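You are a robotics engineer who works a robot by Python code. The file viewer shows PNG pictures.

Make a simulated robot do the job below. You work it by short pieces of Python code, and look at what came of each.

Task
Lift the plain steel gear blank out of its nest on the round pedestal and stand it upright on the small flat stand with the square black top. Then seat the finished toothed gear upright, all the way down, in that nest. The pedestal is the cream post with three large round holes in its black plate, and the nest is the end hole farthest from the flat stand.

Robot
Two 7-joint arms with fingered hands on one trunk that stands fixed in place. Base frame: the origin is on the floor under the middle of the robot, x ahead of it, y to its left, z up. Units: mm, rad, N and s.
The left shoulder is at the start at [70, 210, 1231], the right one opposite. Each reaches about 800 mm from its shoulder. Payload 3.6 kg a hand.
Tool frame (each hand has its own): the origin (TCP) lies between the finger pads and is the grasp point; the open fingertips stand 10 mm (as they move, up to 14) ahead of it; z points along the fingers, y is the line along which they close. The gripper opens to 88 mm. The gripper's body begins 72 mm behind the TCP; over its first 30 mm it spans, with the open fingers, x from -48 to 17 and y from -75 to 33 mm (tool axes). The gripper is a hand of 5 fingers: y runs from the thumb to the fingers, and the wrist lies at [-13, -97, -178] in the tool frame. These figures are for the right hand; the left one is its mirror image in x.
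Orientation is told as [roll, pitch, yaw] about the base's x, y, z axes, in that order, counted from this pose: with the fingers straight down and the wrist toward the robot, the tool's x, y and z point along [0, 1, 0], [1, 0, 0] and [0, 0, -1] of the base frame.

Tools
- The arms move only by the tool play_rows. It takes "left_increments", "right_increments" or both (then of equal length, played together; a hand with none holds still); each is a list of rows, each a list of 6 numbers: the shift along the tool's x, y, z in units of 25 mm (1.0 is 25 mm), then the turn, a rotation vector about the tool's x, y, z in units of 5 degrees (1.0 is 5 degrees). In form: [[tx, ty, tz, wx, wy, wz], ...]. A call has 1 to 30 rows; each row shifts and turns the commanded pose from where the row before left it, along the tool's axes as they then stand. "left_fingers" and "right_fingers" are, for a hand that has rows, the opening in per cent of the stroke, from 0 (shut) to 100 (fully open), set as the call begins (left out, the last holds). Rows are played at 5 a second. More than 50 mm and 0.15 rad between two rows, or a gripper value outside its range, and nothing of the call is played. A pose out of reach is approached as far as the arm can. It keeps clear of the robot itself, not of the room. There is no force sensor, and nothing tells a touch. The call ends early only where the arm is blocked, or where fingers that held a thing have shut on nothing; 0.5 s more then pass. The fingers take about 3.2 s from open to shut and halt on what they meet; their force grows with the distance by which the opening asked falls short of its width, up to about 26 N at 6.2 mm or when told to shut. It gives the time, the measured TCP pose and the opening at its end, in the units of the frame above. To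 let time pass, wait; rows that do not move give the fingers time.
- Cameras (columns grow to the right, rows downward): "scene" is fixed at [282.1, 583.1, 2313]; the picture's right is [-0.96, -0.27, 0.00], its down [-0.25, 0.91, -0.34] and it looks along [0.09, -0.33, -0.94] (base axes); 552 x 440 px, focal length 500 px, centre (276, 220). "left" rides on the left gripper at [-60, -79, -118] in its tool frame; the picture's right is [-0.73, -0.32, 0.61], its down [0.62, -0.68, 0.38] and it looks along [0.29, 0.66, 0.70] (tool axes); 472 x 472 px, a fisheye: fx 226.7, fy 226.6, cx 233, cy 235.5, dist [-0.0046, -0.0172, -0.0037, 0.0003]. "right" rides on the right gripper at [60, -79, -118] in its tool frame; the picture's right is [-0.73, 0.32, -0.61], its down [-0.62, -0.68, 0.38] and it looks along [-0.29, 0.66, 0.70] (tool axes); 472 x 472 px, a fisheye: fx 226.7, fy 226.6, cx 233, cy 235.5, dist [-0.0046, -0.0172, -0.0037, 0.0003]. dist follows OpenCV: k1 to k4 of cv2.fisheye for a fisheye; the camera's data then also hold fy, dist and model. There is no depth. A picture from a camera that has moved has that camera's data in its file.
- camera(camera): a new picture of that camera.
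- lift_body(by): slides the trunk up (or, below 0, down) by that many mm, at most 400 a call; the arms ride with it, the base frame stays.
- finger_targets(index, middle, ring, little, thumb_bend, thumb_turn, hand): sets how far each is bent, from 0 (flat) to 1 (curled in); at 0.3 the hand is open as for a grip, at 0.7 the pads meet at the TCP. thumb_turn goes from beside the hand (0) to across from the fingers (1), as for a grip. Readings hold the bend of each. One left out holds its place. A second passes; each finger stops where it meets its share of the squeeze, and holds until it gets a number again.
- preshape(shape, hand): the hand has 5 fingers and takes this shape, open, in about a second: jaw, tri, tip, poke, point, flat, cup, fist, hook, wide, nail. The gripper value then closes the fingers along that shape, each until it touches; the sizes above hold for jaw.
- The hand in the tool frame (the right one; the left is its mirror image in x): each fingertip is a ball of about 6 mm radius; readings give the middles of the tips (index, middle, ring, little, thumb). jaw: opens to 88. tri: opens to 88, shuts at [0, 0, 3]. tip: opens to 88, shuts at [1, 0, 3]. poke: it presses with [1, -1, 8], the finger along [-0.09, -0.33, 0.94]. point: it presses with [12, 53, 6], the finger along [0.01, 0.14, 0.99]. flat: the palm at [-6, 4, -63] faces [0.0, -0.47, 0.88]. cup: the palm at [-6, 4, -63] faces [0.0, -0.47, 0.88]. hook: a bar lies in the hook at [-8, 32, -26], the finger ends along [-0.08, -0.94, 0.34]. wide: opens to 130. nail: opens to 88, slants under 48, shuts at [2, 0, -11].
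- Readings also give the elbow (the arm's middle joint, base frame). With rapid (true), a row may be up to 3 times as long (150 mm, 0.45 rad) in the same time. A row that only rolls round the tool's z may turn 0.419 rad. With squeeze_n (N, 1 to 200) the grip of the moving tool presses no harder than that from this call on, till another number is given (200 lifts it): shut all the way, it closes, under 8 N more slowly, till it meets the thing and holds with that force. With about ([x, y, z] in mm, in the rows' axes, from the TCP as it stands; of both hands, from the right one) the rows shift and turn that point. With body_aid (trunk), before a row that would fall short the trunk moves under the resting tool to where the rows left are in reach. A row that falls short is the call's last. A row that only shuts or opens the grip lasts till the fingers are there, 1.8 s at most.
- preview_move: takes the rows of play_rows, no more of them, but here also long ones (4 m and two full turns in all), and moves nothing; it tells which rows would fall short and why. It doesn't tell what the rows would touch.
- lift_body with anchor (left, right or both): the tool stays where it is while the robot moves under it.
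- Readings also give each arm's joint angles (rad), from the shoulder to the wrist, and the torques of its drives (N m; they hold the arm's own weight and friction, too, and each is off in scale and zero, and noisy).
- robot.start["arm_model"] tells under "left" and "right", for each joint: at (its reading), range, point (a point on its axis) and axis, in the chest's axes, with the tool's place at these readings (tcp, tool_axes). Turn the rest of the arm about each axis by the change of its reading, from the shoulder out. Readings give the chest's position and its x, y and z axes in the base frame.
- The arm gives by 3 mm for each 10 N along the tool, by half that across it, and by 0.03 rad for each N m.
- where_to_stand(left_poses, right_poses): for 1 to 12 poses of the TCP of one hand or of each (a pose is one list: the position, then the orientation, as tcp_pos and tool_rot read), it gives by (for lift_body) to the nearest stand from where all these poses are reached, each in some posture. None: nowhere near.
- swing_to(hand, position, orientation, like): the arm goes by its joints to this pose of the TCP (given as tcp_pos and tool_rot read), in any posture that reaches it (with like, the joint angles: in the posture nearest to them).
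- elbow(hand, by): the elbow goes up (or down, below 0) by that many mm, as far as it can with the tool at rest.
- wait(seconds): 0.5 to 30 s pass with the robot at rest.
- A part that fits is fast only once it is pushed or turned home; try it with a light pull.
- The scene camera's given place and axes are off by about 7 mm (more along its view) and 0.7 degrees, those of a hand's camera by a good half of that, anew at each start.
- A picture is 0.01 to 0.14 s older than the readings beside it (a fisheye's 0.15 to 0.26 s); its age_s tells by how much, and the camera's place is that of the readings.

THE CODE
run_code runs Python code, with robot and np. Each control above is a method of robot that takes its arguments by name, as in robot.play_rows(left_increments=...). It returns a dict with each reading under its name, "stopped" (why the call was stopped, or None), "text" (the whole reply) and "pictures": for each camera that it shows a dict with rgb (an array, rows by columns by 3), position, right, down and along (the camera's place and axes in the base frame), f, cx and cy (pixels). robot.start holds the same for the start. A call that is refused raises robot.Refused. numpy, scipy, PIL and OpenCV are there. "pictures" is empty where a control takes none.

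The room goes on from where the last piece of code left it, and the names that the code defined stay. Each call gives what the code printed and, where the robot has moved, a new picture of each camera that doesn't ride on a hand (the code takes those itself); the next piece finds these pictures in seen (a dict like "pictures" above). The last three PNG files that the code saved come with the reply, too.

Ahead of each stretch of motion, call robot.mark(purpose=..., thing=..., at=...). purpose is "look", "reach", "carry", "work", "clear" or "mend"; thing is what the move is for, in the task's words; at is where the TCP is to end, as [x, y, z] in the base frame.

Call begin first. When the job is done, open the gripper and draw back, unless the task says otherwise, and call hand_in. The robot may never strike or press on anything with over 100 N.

Request:
begin()

```text
The code runs in /workdir/runs/start0.
time_s: 0.0
left_tcp_pos: [371.9, 459.7, 1172.8]
left_tool_rot: [-0.002, 0.004, -0.001]
left_width: 87.8
left_shape: jaw
left_bend: [0.3, 0.3, 0.3, 0.3, 0.3, 0.97]
left_fingertips: [[-6.0, 48.8, 1.5], [9.3, 50.2, 2.9], [23.4, 49.6, -0.1], [36.2, 48.6, -15.7], [-0.2, -49.6, 1.2]]
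left_joint angles: [0.983, 2.032, -0.771, 2.089, 1.794, -1.03, 0.204]
left_joint torques: [1.72, 7.08, 5.38, -2.46, -0.08, 0.37, 0.03]
left_elbow: [-17.2, 492.4, 1315.2]
right_tcp_pos: [406.5, 56.8, 1195.5]
right_tool_rot: [-0.002, 0.002, 0.0]
right_width: 87.8
right_shape: jaw
right_bend: [0.3, 0.3, 0.3, 0.3, 0.3, 0.97]
right_fingertips: [[5.4, 48.8, 1.7], [-8.9, 50.2, 2.5], [-22.8, 48.7, -0.2], [-35.9, 48.2, -15.9], [-0.1, -50.2, 1.6]]
right_joint angles: [2.286, 0.209, -1.73, 1.988, -1.566, 1.41, -1.368]
right_joint torques: [10.96, 2.7, 3.31, -3.17, -0.38, 0.21, 0.19]
right_elbow: [304.9, -244.3, 1425.4]
trunk travel left (down, up): [-767.0, 173.0]
chest position: [2.1, 1.8, 1230.0]
chest axes: [[1.0, 0.0, -0.0016], [0.0, 1.0, -0.0017], [0.0016, 0.0017, 1.0]]
at 0 s; pictures: scene
```

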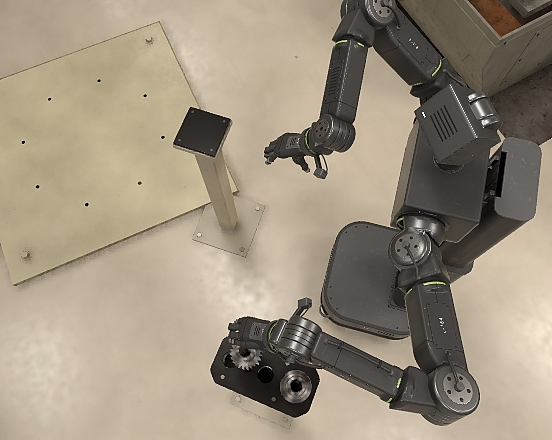

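```python
from PIL import Image
import cv2
print(robot.start.keys())
pics={}
for c in ['scene','left','right']:
    r=robot.camera(camera=c)
    p=r['pictures'][c]; pics[c]=p
    print(c,{k:v for k,v in p.items() if k!='rgb'})
    im=Image.fromarray(p['rgb']); im=im.resize((im.width*2,im.height*2),Image.LANCZOS); im.save(c+'0.png')
print(robot.start['arm_model'])
```

```text
dict_keys(['stopped', 'text', 'time_s', 'left_tcp_pos', 'left_tool_rot', 'left_width', 'left_shape', 'left_bend', 'left_fingertips', 'left_joint angles', 'left_joint torques', 'left_elbow', 'right_tcp_pos', 'right_tool_rot', 'right_width', 'right_shape', 'right_bend', 'right_fingertips', 'right_joint angles', 'right_joint torques', 'right_elbow', 'trunk travel left (down, up)', 'chest position', 'chest axes', 'pictures', 'arm_model'])
scene {'position': array([ 282.1,  583.1, 2313. ]), 'right': array([-0.964, -0.266,  0.   ]), 'down': array([-0.2501,  0.9062, -0.3409]), 'along': array([ 0.0907, -0.3286, -0.9401]), 'f': 499.6, 'cx': 276.0, 'cy': 220.0, 'age_s': 0.083}
left {'position': array([ 292.4,  401.8, 1291.2]), 'right': array([-0.3228, -0.7274, -0.6056]), 'down': array([-0.6829,  0.622 , -0.383 ]), 'along': array([ 0.6553,  0.2899, -0.6975]), 'f': 226.7, 'cx': 233.0, 'cy': 235.5, 'fy': 226.6, 'dist': array([-0.0046, -0.0172, -0.0037,  0.0003]), 'model': 'fisheye', 'age_s': 0.259}
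right {'position': array([ 326.6,  114.7, 1311.9]), 'right': array([ 0.3234, -0.7252,  0.608 ]), 'down': array([-0.6819, -0.624 , -0.3817]), 'along': array([ 0.6562, -0.2911, -0.6962]), 'f': 226.7, 'cx': 233.0, 'cy': 235.5, 'fy': 226.6, 'dist': array([-0.0046, -0.0172, -0.0037,  0.0003]), 'model': 'fisheye', 'age_s': 0.226}
{'left': {'at': [0.98192, 2.03244, -0.77196, 2.08881, 1.79367, -1.02905, 0.2042], 'range': [[-1.15192, 2.96706], [-0.40143, 2.56563], [-2.56563, 2.56563], [0.03491, 2.51327], [-2.86234, 2.86234], [-1.41372, 1.41372], [-3.00197, 3.00197]], 'point': [[68.0, 140.3, 0.5], [68.0, 208.2, 0.6], [33.9, 290.5, 23.5], [-19.0, 491.8, 84.1], [76.2, 502.7, 102.8], [270.3, 468.3, 121.7], [303.5, 468.4, 77.8]], 'axis': [[0.0, -1.0, -0.0017], [0.5541, -0.0014, 0.8324], [0.3707, -0.8949, -0.2483], [0.1475, 0.3207, -0.9356], [-0.9802, 0.1736, -0.095], [-0.1613, -0.979, -0.1247], [-0.6037, -0.0021, 0.7972]], 'slides': [False, False, False, False, False, False, False], 'tcp': [367.6, 456.2, -56.0], 'tool_axes': [[-0.0004, 1.0, 0.0023], [1.0, 0.0004, 0.0023], [0.0023, 0.0023, -1.0]]}, 'right': {'at': [2.28708, 0.20961, -1.72997, 1.98845, -1.56626, 1.41023, -1.36816], 'range': [[-1.15192, 2.96706], [-0.40143, 2.56563], [-2.56563, 2.56563], [0.03491, 2.51327], [-2.86234, 2.86234], [-1.41372, 1.41372], [-3.00197, 3.00197]], 'point': [[68.0, -144.5, 0.0], [68.0, -212.4, -0.1], [135.8, -231.6, 59.1], [301.6, -248.5, 197.7], [318.4, -152.5, 192.2], [306.1, 39.2, 143.7], [339.3, 39.3, 99.8]], 'axis': [[0.0, -1.0, -0.0017], [0.6578, 0.0013, -0.7532], [0.7367, -0.2092, 0.643], [-0.6246, 0.1537, 0.7657], [-0.0621, 0.9676, -0.2449], [-0.7813, -0.1998, -0.5914], [0.6032, 0.0021, -0.7976]], 'slides': [False, False, False, False, False, False, False], 'tcp': [403.3, 52.2, -34.0], 'tool_axes':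 [[-0.0001, 1.0, 0.0026], [1.0, 0.0001, 0.0017], [0.0017, 0.0026, -1.0]]}}
at 0 s; pictures: scene0.png, left0.png, right0.png
```

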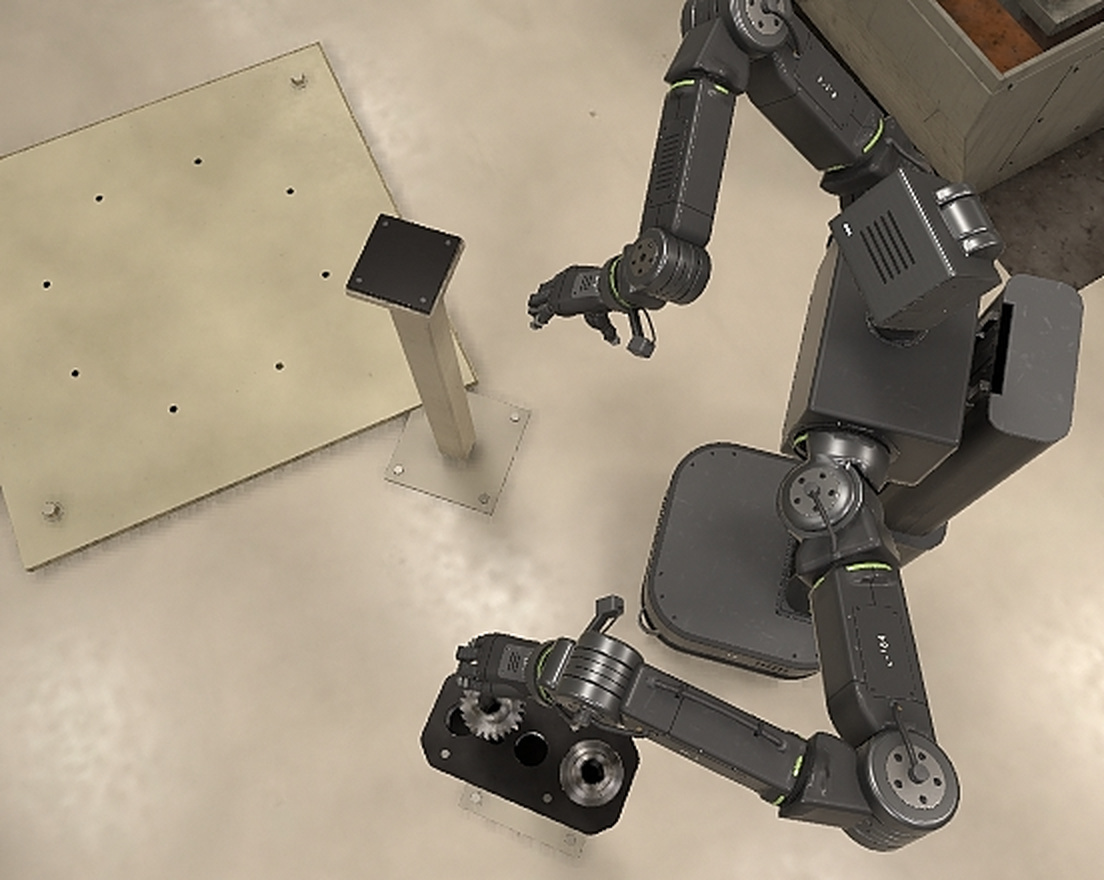

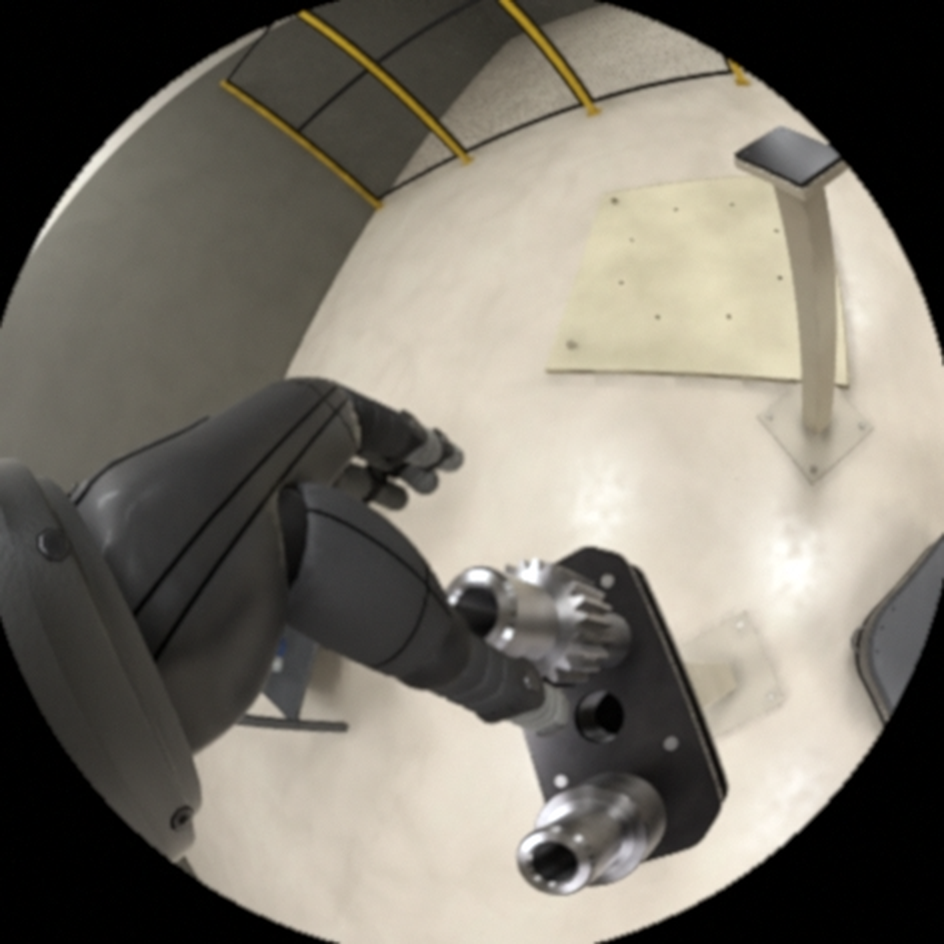

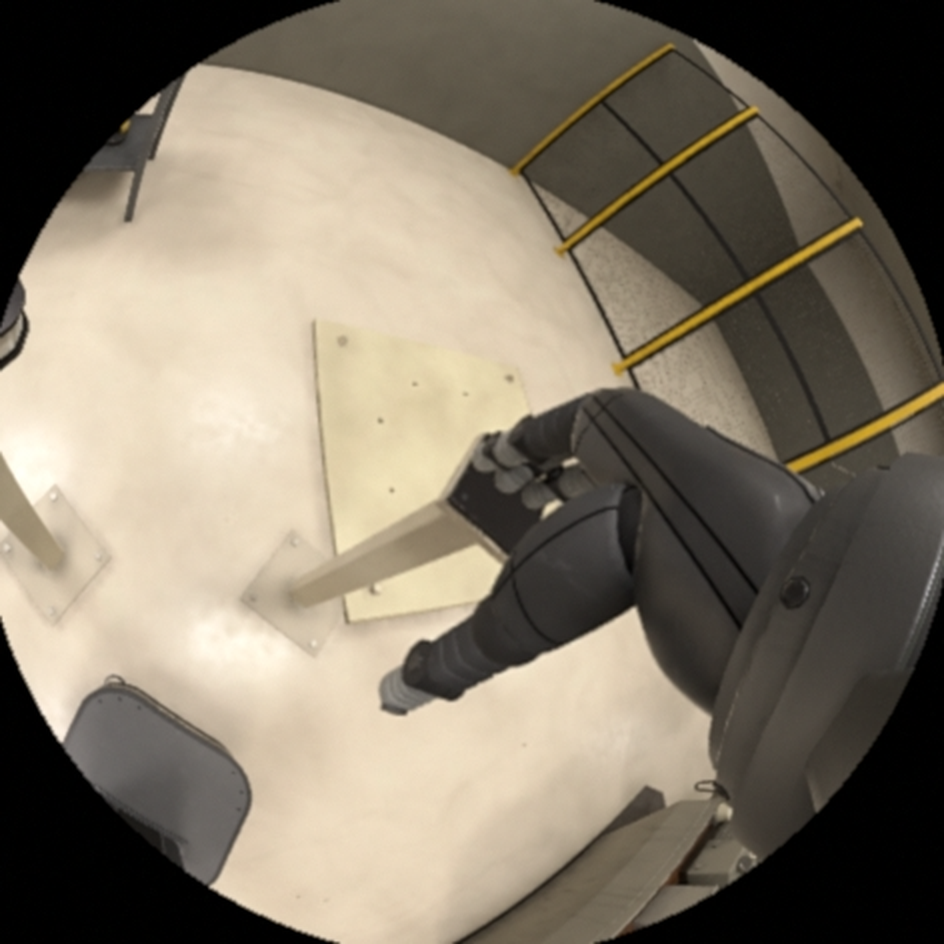

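```python
def crop(p,box,s,name,grid=10,gam=1.0):
    from PIL import ImageDraw
    a=p['rgb'].astype(float)/255
    a=(a**gam*255).astype(np.uint8)
    im=Image.fromarray(a).crop(box); im=im.resize((im.width*s,im.height*s),Image.BICUBIC)
    d=ImageDraw.Draw(im)
    if grid:
        for x in range((box[0]//grid+1)*grid,box[2],grid):
            X=(x-box[0]+.5)*s; d.line([X,0,X,8],fill='red'); d.text((X+2,8),str(x),fill='red')
        for y in range((box[1]//grid+1)*grid,box[3],grid):
            Y=(y-box[1]+.5)*s; d.line([0,Y,8,Y],fill='red'); d.text((10,Y-4),str(y),fill='red')
    im.save(name); return im
crop(pics['scene'],(200,305,330,435),8,'a.png',gam=0.7)
crop(pics['left'],(205,260,385,460),5,'b.png',gam=0.7)
crop(pics['scene'],(160,95,280,265),6,'c.png',gam=0.8)
```

```text
at 0 s; pictures: a.png, b.png, c.png
```

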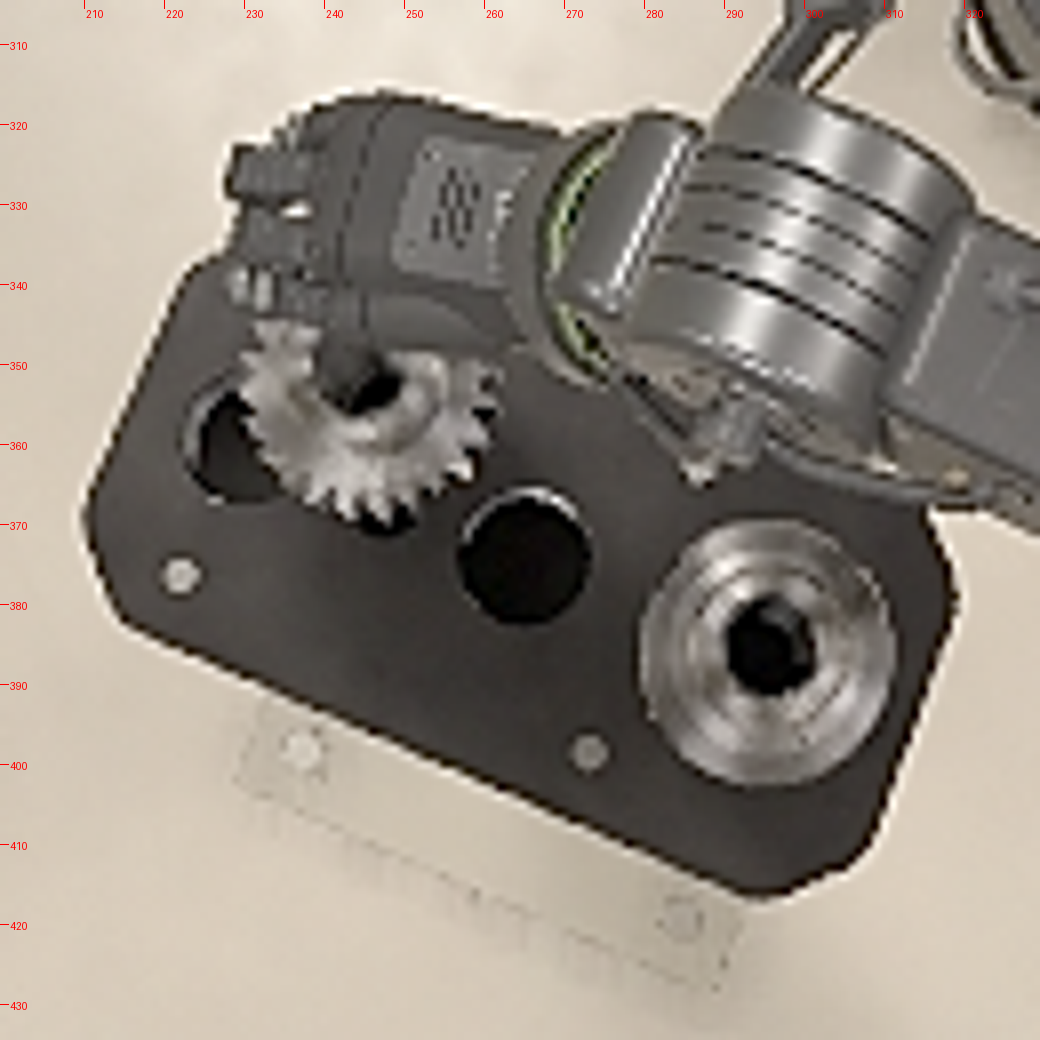

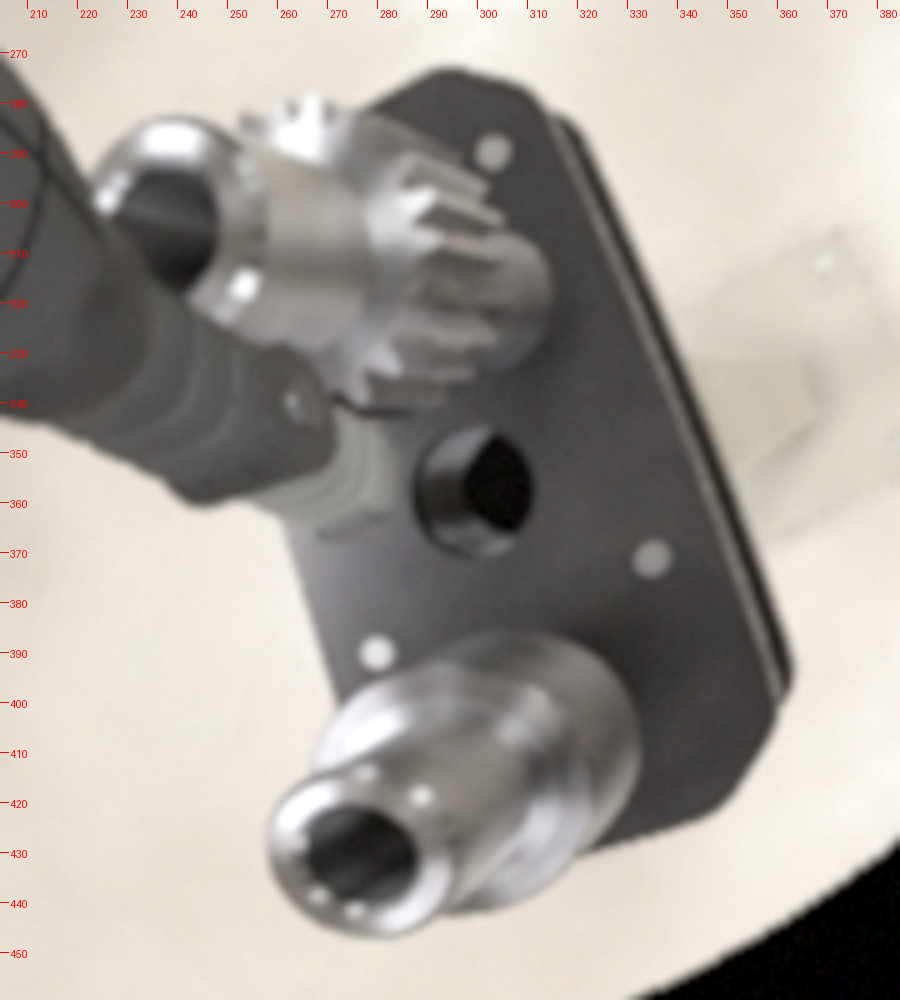

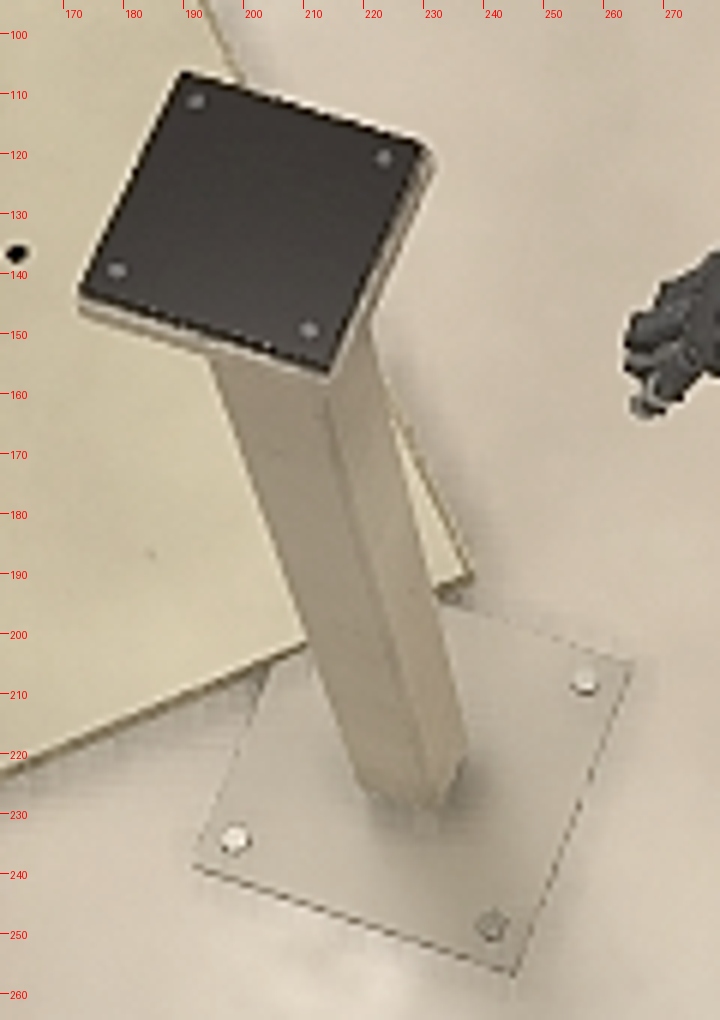

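```python
from scipy.spatial.transform import Rotation as Rot
from scipy.optimize import least_squares
def ray(p,u,v):
    if p.get('model')=='fisheye':
        x=(u-p['cx'])/p['f']; y=(v-p['cy'])/p['fy']; td=np.hypot(x,y); k=p['dist']; t=td
        for i in range(30):
            t=td/(1+k[0]*t**2+k[1]*t**4+k[2]*t**6+k[3]*t**8)
        d=np.array([x/td*np.sin(t),y/td*np.sin(t),np.cos(t)])
    else:
        d=np.array([(u-p['cx'])/p['f'],(v-p['cy'])/p['f'],1])
    d=d[0]*p['right']+d[1]*p['down']+d[2]*p['along']
    return np.array(p['position']),d/np.linalg.norm(d)
def proj(p,X):
    X=np.atleast_2d(X)-p['position']
    x=X@p['right'];y=X@p['down'];z=X@p['along']
    if p.get('model')=='fisheye':
        r=np.hypot(x,y); t=np.arctan2(r,z); k=p['dist']
        td=t*(1+k[0]*t**2+k[1]*t**4+k[2]*t**6+k[3]*t**8)
        return np.c_[p['cx']+p['f']*td*x/r,p['cy']+p['fy']*td*y/r]
    return np.c_[p['cx']+p['f']*x/z,p['cy']+p['f']*y/z]
def tri(*obs):
    A=np.zeros((3,3));b=np.zeros(3);R=[]
    for p,u,v in obs:
        o,d=ray(p,u,v);M=np.eye(3)-np.outer(d,d);A+=M;b+=M@o;R.append((M,o))
    X=np.linalg.solve(A,b)
    return X.round(1),[round(np.linalg.norm(M@(X-o)),1) for M,o in R]
def onz(p,u,v,z):
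    o,d=ray(p,u,v);return o+d*(z-o[2])/d[2]
S,L,Rr=pics['scene'],pics['left'],pics['right']
print('midhole',tri((S,265,373.8),(L,299.3,357.5)))
print('bolt a',tri((S,273.2,398.5),(L,280,390)))
print('blank top',tri((S,295.7,385.2),(L,276.8,430.3)))
print('gear top',tri((S,244.3,350.5),(L,236,305.5)))
crop(L,(355,50,445,250),5,'b.png',gam=0.8)
crop(Rr,(110,200,300,340),5,'c.png',gam=0.6)
```

```text
midhole (array([327.5, 526.5, 961.5]), [np.float64(0.2), np.float64(0.2)])
bolt a (array([291.9, 578.9, 959.2]), [np.float64(1.2), np.float64(1.2)])
blank top (array([ 248.4,  537.2, 1078.4]), [np.float64(1.5), np.float64(1.5)])
gear top (array([ 380.8,  497.3, 1124.6]), [np.float64(1.5), np.float64(1.5)])
at 0 s; pictures: b.png, c.png
```

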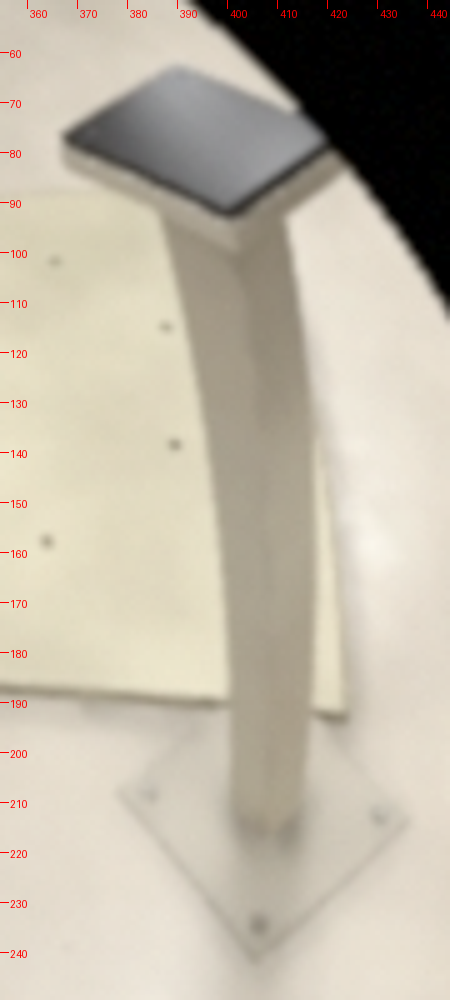

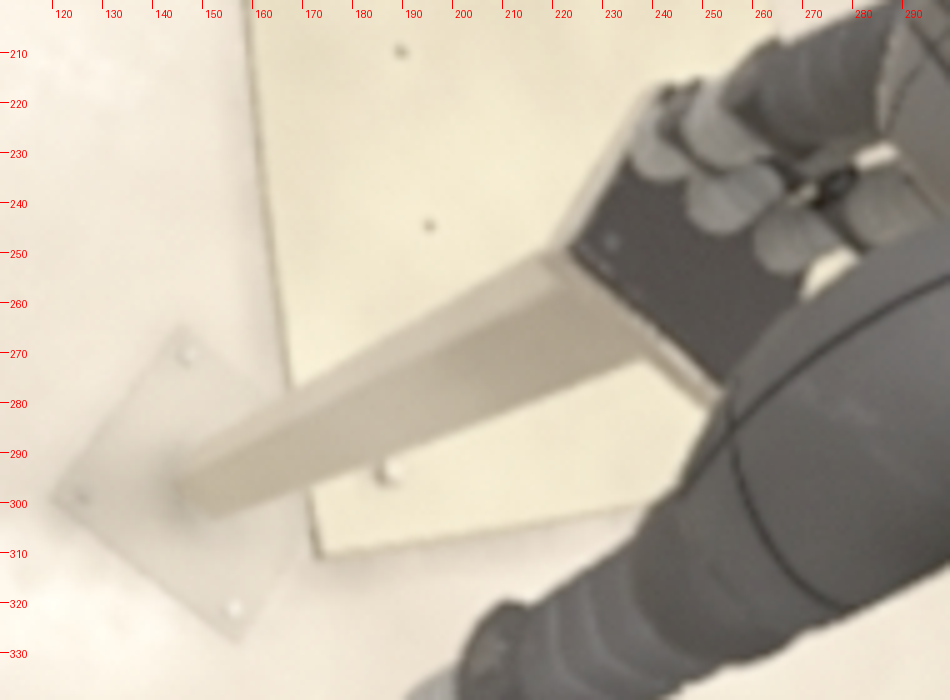

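```python
print('A',tri((S,172.5,142.5),(L,367.3,76.8)))
print('B',tri((S,214,155.7),(L,400.5,91.5)),tri((S,214,155.7),(Rr,224,249)),tri((L,400.5,91.5),(Rr,224,249)))
print('C',tri((S,230,118.5),(L,420,77.5)))
print('D',tri((S,189.7,106.3),(L,390,62.8)))
crop(S,(0,10,250,290),4,'a.png',gam=1.5,grid=20)
crop(L,(265,80,445,250),6,'b.png',gam=2)
crop(Rr,(110,150,280,340),6,'c.png',gam=2)
```

```text
A (array([811.4, -78.4, 890.7]), [np.float64(2.7), np.float64(2.7)])
B (array([668.5, -68.7, 891.7]), [np.float64(2.6), np.float64(2.6)]) (array([662.5, -58.3, 901.6]), [np.float64(7.1), np.float64(7.1)]) (array([655.3, -48.5, 906.9]), [np.float64(0.3), np.float64(0.3)])
C (array([ 666.2, -214.8,  881.7]), [np.float64(7.1), np.float64(7.1)])
D (array([ 803. , -221.1,  889.5]), [np.float64(3.6), np.float64(3.6)])
at 0 s; pictures: a.png, b.png, c.png
```

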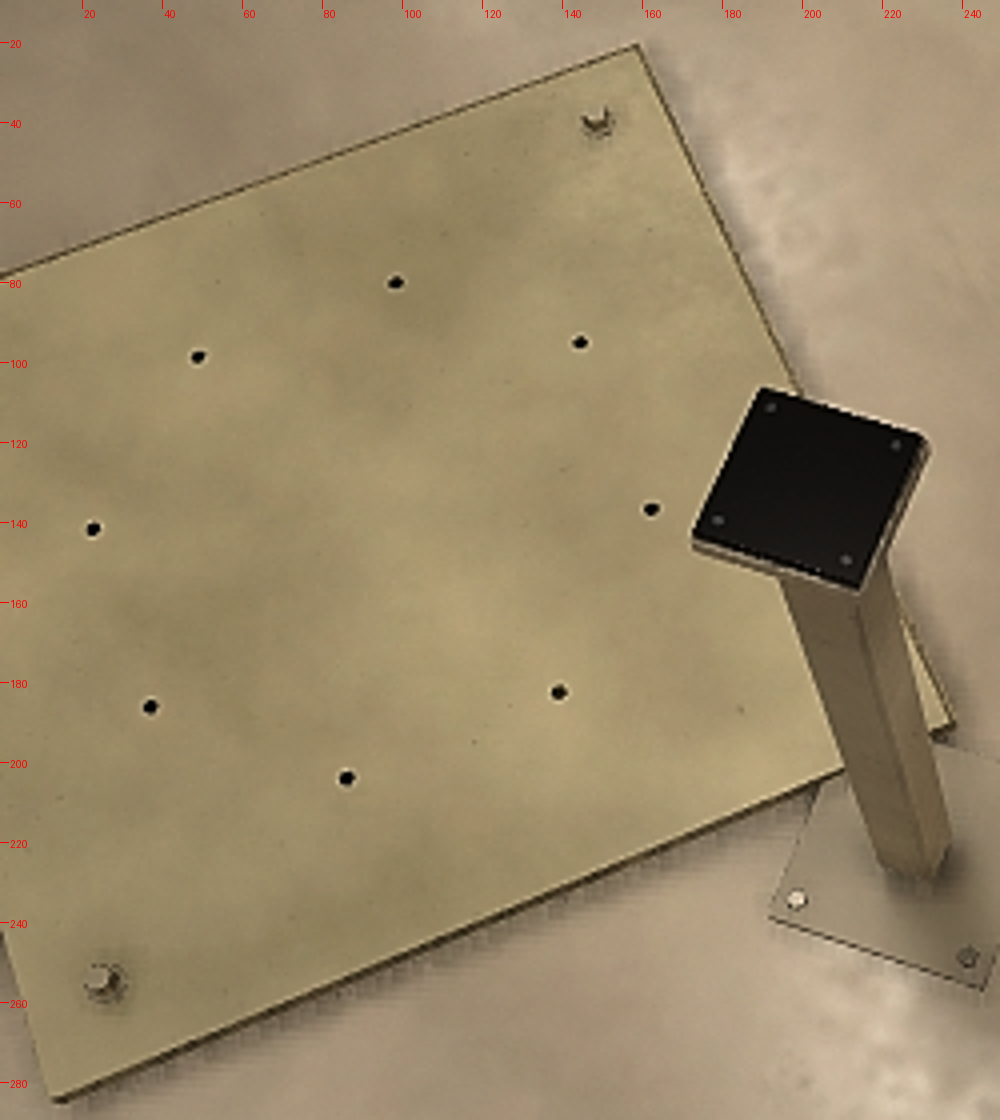

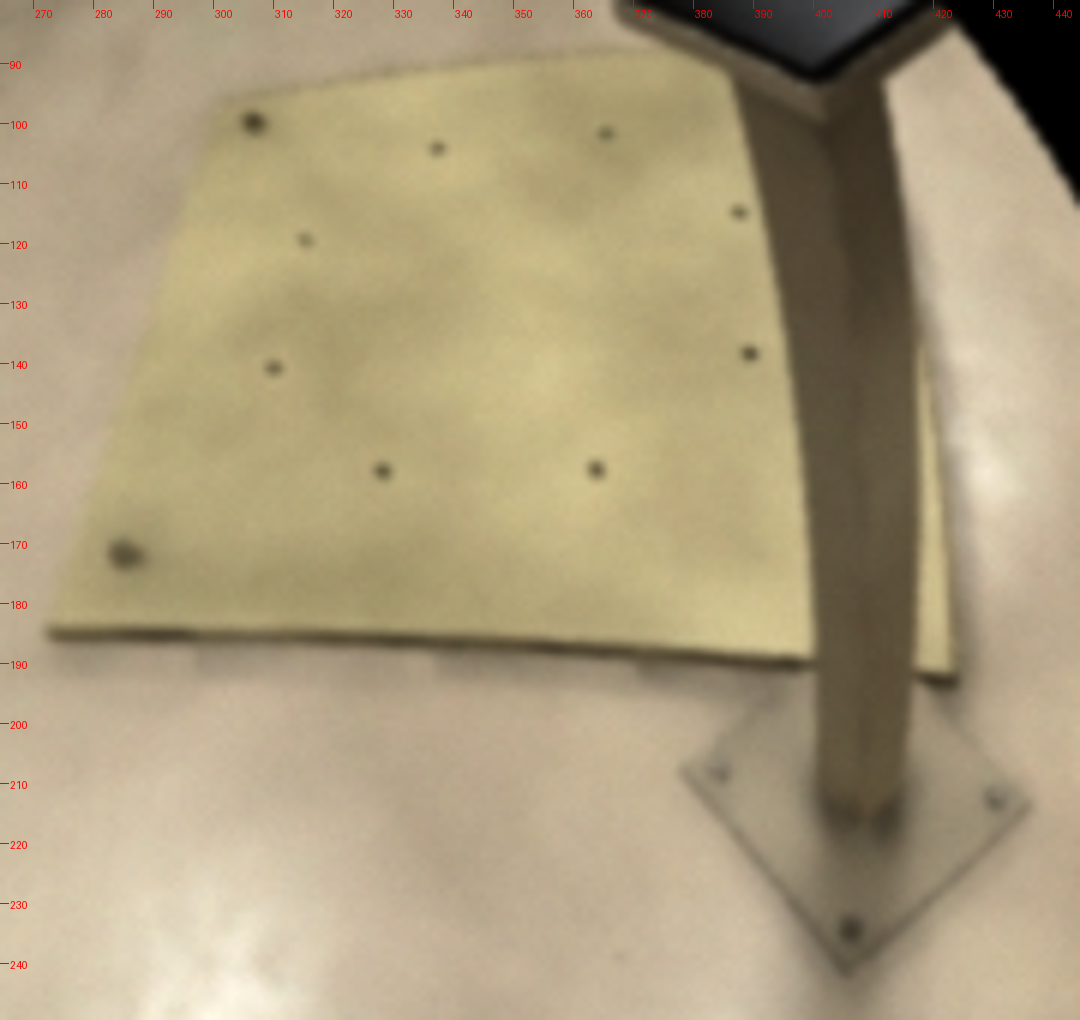

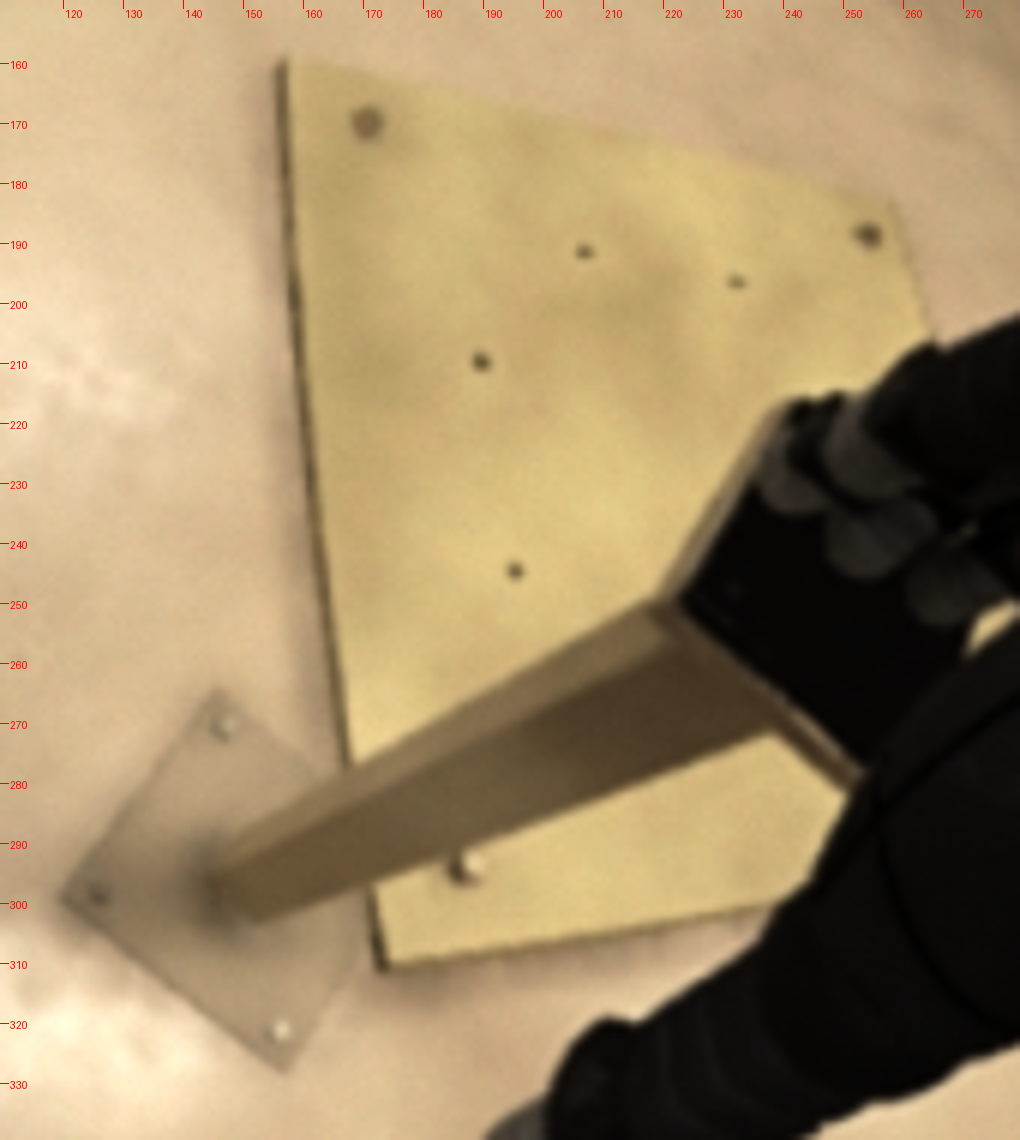

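```python
R0=np.array([[0,1,0],[1,0,0],[0,0,-1.]]).T
def rotm(rpy): return Rot.from_euler('xyz',rpy).as_matrix()@R0
def rpy(Rm): return Rot.from_matrix(Rm@R0.T).as_euler('xyz')
def blob(p,u,v,r=3,dark=True):
    g=p['rgb'].astype(float).mean(2)
    for it in range(3):
        u0,v0=int(round(u)),int(round(v))
        w=g[v0-r-1:v0+r+2,u0-r-1:u0+r+2]
        yy,xx=np.mgrid[v0-r-1:v0+r+2,u0-r-1:u0+r+2]
        d=np.hypot(xx-u,yy-v); bg=np.median(w[d>r])
        a=(bg-w) if dark else (w-bg)
        a=np.clip(a-0.25*a[d<=r].max(),0,None)*(d<=r+.5)
        u,v=(a*xx).sum()/a.sum(),(a*yy).sum()/a.sum()
    return round(u,2),round(v,2)
views={'S':('scene',S),'L0':('left',L),'R0':('right',Rr)}
obs=[]
def add(view,name,u,v,s=0.5): obs.append((view,name,u,v,s))
for n,uv in zip(range(1,9),[(86.3,204),(139.3,182.5),(162.5,136.8),(144.6,95),(98.3,80),(49,98.6),(23,141.7),(37,186.2)]): add('S','h%d'%n,*blob(S,*uv),0.25)
for n,uv in zip(range(1,9),[(328.3,158),(363.9,157.7),(389.4,138.3),(387.7,114.8),(365.5,101.8),(337.4,104.2),(315.4,119.5),(310.1,141)]): add('L0','h%d'%n,*blob(L,*uv),0.25)
for n,uv in zip([1,2,8,7],[(189.7,209.8),(195.4,244.6),(206.8,191.4),(232.3,196.6)]): add('R0','h%d'%n,*blob(Rr,*uv),0.25)
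for v,l in [('S',[(198.7,234.3),(241.5,248.7),(257,208)]),('L0',[(384.5,208.3),(406.3,234.5),(430.5,212.5)]),('R0',[(147,270),(126,298.5),(156.3,321)])]:
    for i,uv in enumerate(l): add(v,'b%d'%i,*uv,0.6)
for n,a,b in [('A',(172.5,142.5),(367.3,76.8)),('B',(214,155.7),(400.5,91.5)),('C',(230,118.5),None),('D',(189.7,106.3),(390,62.8))]:
    add('S',n,*a,0.6)
    if b: add('L0',n,*b,0.7)
add('R0','B',224,249,0.7)
add('S','mid',265,373.8);add('L0','mid',299.3,357.5)
add('S','pa',*blob(S,273.2,398.5,4,False),.25);add('L0','pa',*blob(L,280,390,5,False),.25)
def corr(p,d):
    q=dict(p); M=np.c_[p['right'],p['down'],p['along']]
    U,_,Vt=np.linalg.svd(M); M=U@Vt
    q['position']=p['position']+M@d[:3]
    M=M@Rot.from_rotvec(np.radians(d[3:6])).as_matrix()
    q['right'],q['down'],q['along']=M.T
    return q
camidx={'scene':0,'left':1,'right':2}
sig=np.array([[5,5,9,.5,.5,.5],[3,3,4,.3,.3,.3],[3,3,4,.3,.3,.3]])
def BA(extra=None,verbose=True):
    global CD,PT,CV
    names=sorted({o[1] for o in obs if sum(q[1]==o[1] for q in obs)>1})
    X0=[tri(*[(views[o[0]][1],o[2],o[3]) for o in obs if o[1]==n])[0] for n in names]
    vn=[v for v in views if views[v][0]!='scene']
    def unpack(x):
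        cd=x[:18].reshape(3,6); vd=dict(zip(vn,x[18:18+6*len(vn)].reshape(-1,6))); P=dict(zip(names,x[18+6*len(vn):].reshape(-1,3)))
        cv={v:corr(p,cd[camidx[c]]+vd.get(v,0)) for v,(c,p) in views.items()}
        return cd,vd,P,cv
    def f(x):
        cd,vd,P,cv=unpack(x)
        r=[(cd/sig).ravel()]+[d/np.array([.4,.4,.4,.1,.1,.1]) for d in vd.values()]
        for v,n,a,b,s in obs:
            if n in P: r.append((proj(cv[v],P[n])[0]-[a,b])/s)
        if extra: r.append(np.array(extra(P,cv)))
        return np.concatenate(r)
    s=least_squares(f,np.r_[np.zeros(18+6*len(vn)),np.ravel(X0)],loss='soft_l1',f_scale=2)
    CD,vd,PT,CV=unpack(s.x)
    cov=np.linalg.inv(s.jac.T@s.jac); sd=np.sqrt(np.diag(cov))[18+6*len(vn):].reshape(-1,3)
    if verbose:
        print('cost',s.cost);print(CD.round(2))
        for n,e in zip(names,sd): print(n,PT[n].round(1),e.round(1),[(v,(proj(CV[v],PT[n])[0]-[a,b]).round(1).tolist()) for v,m,a,b,_ in obs if m==n])
def ex(P,cv):
    z=np.array([P['h%d'%i][2] for i in range(1,9)]); r=list((z-z.mean())/0.5)
    z=np.array([P['b%d'%i][2] for i in range(3)]); r+=list((z-z.mean())/1)+[(z.mean()-15)/8]
    z=np.array([P[k][2] for k in 'ABD']); r+=list((z-z.mean())/0.3)
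    z=np.array([P[k][2] for k in ['mid','pa','pb','pc','pd','far','nest'] if k in P]); r+=list((z-z.mean())/0.7)
    return r
BA(ex)
print('blank top',tri((CV['S'],295.7,385.2),(CV['L0'],276.8,430.3)))
print('gear top',tri((CV['S'],244.3,350.5),(CV['L0'],236,305.5)))
print(onz(CV['S'],230,118.5,PT['A'][2]))
```

```text
cost 20.991445313590454
[[ 2.35 -1.98 -3.7  -0.51 -0.39  0.23]
 [ 0.44  0.77  7.12 -0.16  0.05 -0.04]
 [ 0.95  0.04 -2.61 -0.26  0.12 -0.2 ]]
A [815.3 -70.  885.7] [6.1 4.9 5.5] [('S', [0.2, -0.1]), ('L0', [-0.3, -0.0])]
B [672.1 -60.6 885.7] [5.2 4.2 5.5] [('S', [0.2, -0.3]), ('L0', [0.0, 0.5]), ('R0', [0.1, -0.4])]
D [ 805.5 -211.4  885.7] [6.2 5.7 5.5] [('S', [-0.1, 0.0]), ('L0', [0.2, -0.1])]
b0 [853.2 -24.6  18.6] [6.7 6.2 7.9] [('S', [-0.1, 0.3]), ('L0', [-0.3, -0.4]), ('R0', [-0.1, 0.8])]
b1 [633.  -10.7  18.6] [6.  5.9 7.9] [('S', [-0.1, 0.0]), ('L0', [0.1, 0.2]), ('R0', [0.1, 0.1])]
b2 [ 620.3 -229.8   18.6] [6.2 6.7 7.9] [('S', [-0.4, 0.1]), ('L0', [-0.0, -0.2]), ('R0', [-0.2, 0.6])]
h1 [1429.7  -23.3   40.2] [10.5  6.9 11.6] [('S', [-0.0, 0.0]), ('L0', [0.2, -0.0]), ('R0', [-0.0, -0.1])]
h2 [1218.4 -199.    40.2] [ 9.   7.2 11.6] [('S', [0.0, -0.0]), ('L0', [-0.0, -0.0]), ('R0', [-0.0, -0.0])]
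h3 [1193.8 -471.2   40.2] [ 9.2  8.8 11.6] [('S', [-0.0, 0.1]), ('L0', [0.1, -0.1])]
h4 [1367.4 -683.8   40.2] [10.7 10.4 11.6] [('S', [0.3, -0.2]), ('L0', [-1.8, 0.2])]
h5 [1641.6 -705.    40.2] [12.7 10.9 11.6] [('S', [-0.1, 0.1]), ('L0', [0.2, -0.1])]
h6 [1852.  -530.    40.2] [14.1 10.3 11.6] [('S', [-0.0, 0.0]), ('L0', [0.1, -0.1])]
h7 [1877.  -257.5   40.2] [14.1  8.9 11.6] [('S', [0.0, 0.0]), ('L0', [0.1, -0.0]), ('R0', [-0.0, -0.1])]
h8 [1702.9  -48.1   40.2] [12.6  7.6 11.6] [('S', [-0.0, 0.0]), ('L0', [0.0, 0.2]), ('R0', [0.1, 0.1])]
mid [333.2 538.  932. ] [3.6 3.6 7.6] [('S', [0.1, -0.3]), ('L0', [-0.2, 0.1])]
pa [295.7 592.7 932.2] [3.5 4.1 7.5] [('S', [-0.0, 0.1]), ('L0', [0.0, -0.0])]
blank top (array([ 250.4,  548.3, 1059.4]), [np.float64(0.1), np.float64(0.1)])
gear top (array([ 387.9,  506.5, 1108.6]), [np.float64(0.3), np.float64(0.3)])
[ 662.8974307  -202.23988279  885.65536002]
at 0 s; pictures: none, as the robot has not moved
```

```python
obs=[o for o in obs if not(o[0]=='L0' and o[1]=='h4')]; add('L0','h4',387.7,114.8,.4)
BA(ex)
print('blank top',tri((CV['S'],295.7,385.2),(CV['L0'],276.8,430.3)))
print('gear top',tri((CV['S'],244.3,350.5),(CV['L0'],236,305.5)))
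crop(Rr,(0,120,140,330),5,'a.png',gam=1.5)
crop(L,(330,290,410,380),8,'b.png',gam=3)
crop(L,(150,180,300,380),5,'c.png',gam=.7)
```

```text
cost 8.249712620823889
[[ 3.58 -1.97 -1.19 -0.49 -0.43  0.21]
 [-0.16  0.63  6.55 -0.16  0.09 -0.02]
 [ 1.06  0.03 -2.25 -0.29  0.12 -0.22]]
A [814.6 -70.1 886.2] [6.  4.9 5.4] [('S', [0.2, -0.1]), ('L0', [-0.3, 0.0])]
B [671.5 -60.7 886.2] [5.1 4.2 5.4] [('S', [0.2, -0.3]), ('L0', [0.0, 0.6]), ('R0', [0.1, -0.4])]
D [ 804.8 -211.3  886.2] [6.2 5.7 5.4] [('S', [-0.1, 0.0]), ('L0', [0.1, -0.1])]
b0 [853.4 -25.8  17.1] [6.7 6.3 7.7] [('S', [-0.1, 0.3]), ('L0', [-0.4, -0.5]), ('R0', [-0.1, 0.8])]
b1 [633.  -11.9  17.1] [6.  5.9 7.7] [('S', [-0.0, 0.1]), ('L0', [0.0, 0.1]), ('R0', [0.2, 0.0])]
b2 [ 620.4 -231.1   17.1] [6.2 6.7 7.7] [('S', [-0.3, 0.1]), ('L0', [-0.1, -0.3]), ('R0', [-0.2, 0.6])]
h1 [1430.9  -24.7   37.6] [10.4  6.9 11.5] [('S', [-0.0, 0.0]), ('L0', [0.1, 0.0]), ('R0', [-0.0, -0.1])]
h2 [1219.4 -200.6   37.6] [ 9.   7.2 11.5] [('S', [0.1, -0.1]), ('L0', [-0.1, -0.0]), ('R0', [-0.0, -0.0])]
h3 [1194.9 -473.2   37.6] [ 9.2  8.8 11.5] [('S', [0.0, 0.0]), ('L0', [0.0, -0.1])]
h4 [1370.1 -684.    37.6] [10.6 10.4 11.5] [('S', [-0.0, 0.0]), ('L0', [0.1, 0.0])]
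h5 [1643.3 -707.    37.6] [12.6 11.  11.5] [('S', [-0.0, 0.0]), ('L0', [0.1, -0.0])]
h6 [1853.8 -531.8   37.6] [13.9 10.3 11.5] [('S', [0.0, 0.0]), ('L0', [-0.0, -0.0])]
h7 [1878.7 -259.1   37.6] [13.9  8.9 11.5] [('S', [0.0, -0.0]), ('L0', [-0.0, 0.0]), ('R0', [-0.0, -0.1])]
h8 [1704.3  -49.5   37.6] [12.5  7.7 11.5] [('S', [-0.0, -0.0]), ('L0', [-0.0, 0.2]), ('R0', [0.1, 0.1])]
mid [332.6 536.8 935.9] [3.6 3.6 7.4] [('S', [0.2, -0.2]), ('L0', [-0.2, 0.0])]
pa [295.5 591.2 936.1] [3.5 4.1 7.4] [('S', [-0.0, 0.0]), ('L0', [0.0, -0.0])]
blank top (array([ 250.5,  547. , 1062.4]), [np.float64(0.1), np.float64(0.1)])
gear top (array([ 387.1,  505.5, 1111. ]), [np.float64(0.1), np.float64(0.1)])
at 0 s; pictures: a.png, b.png, c.png
```

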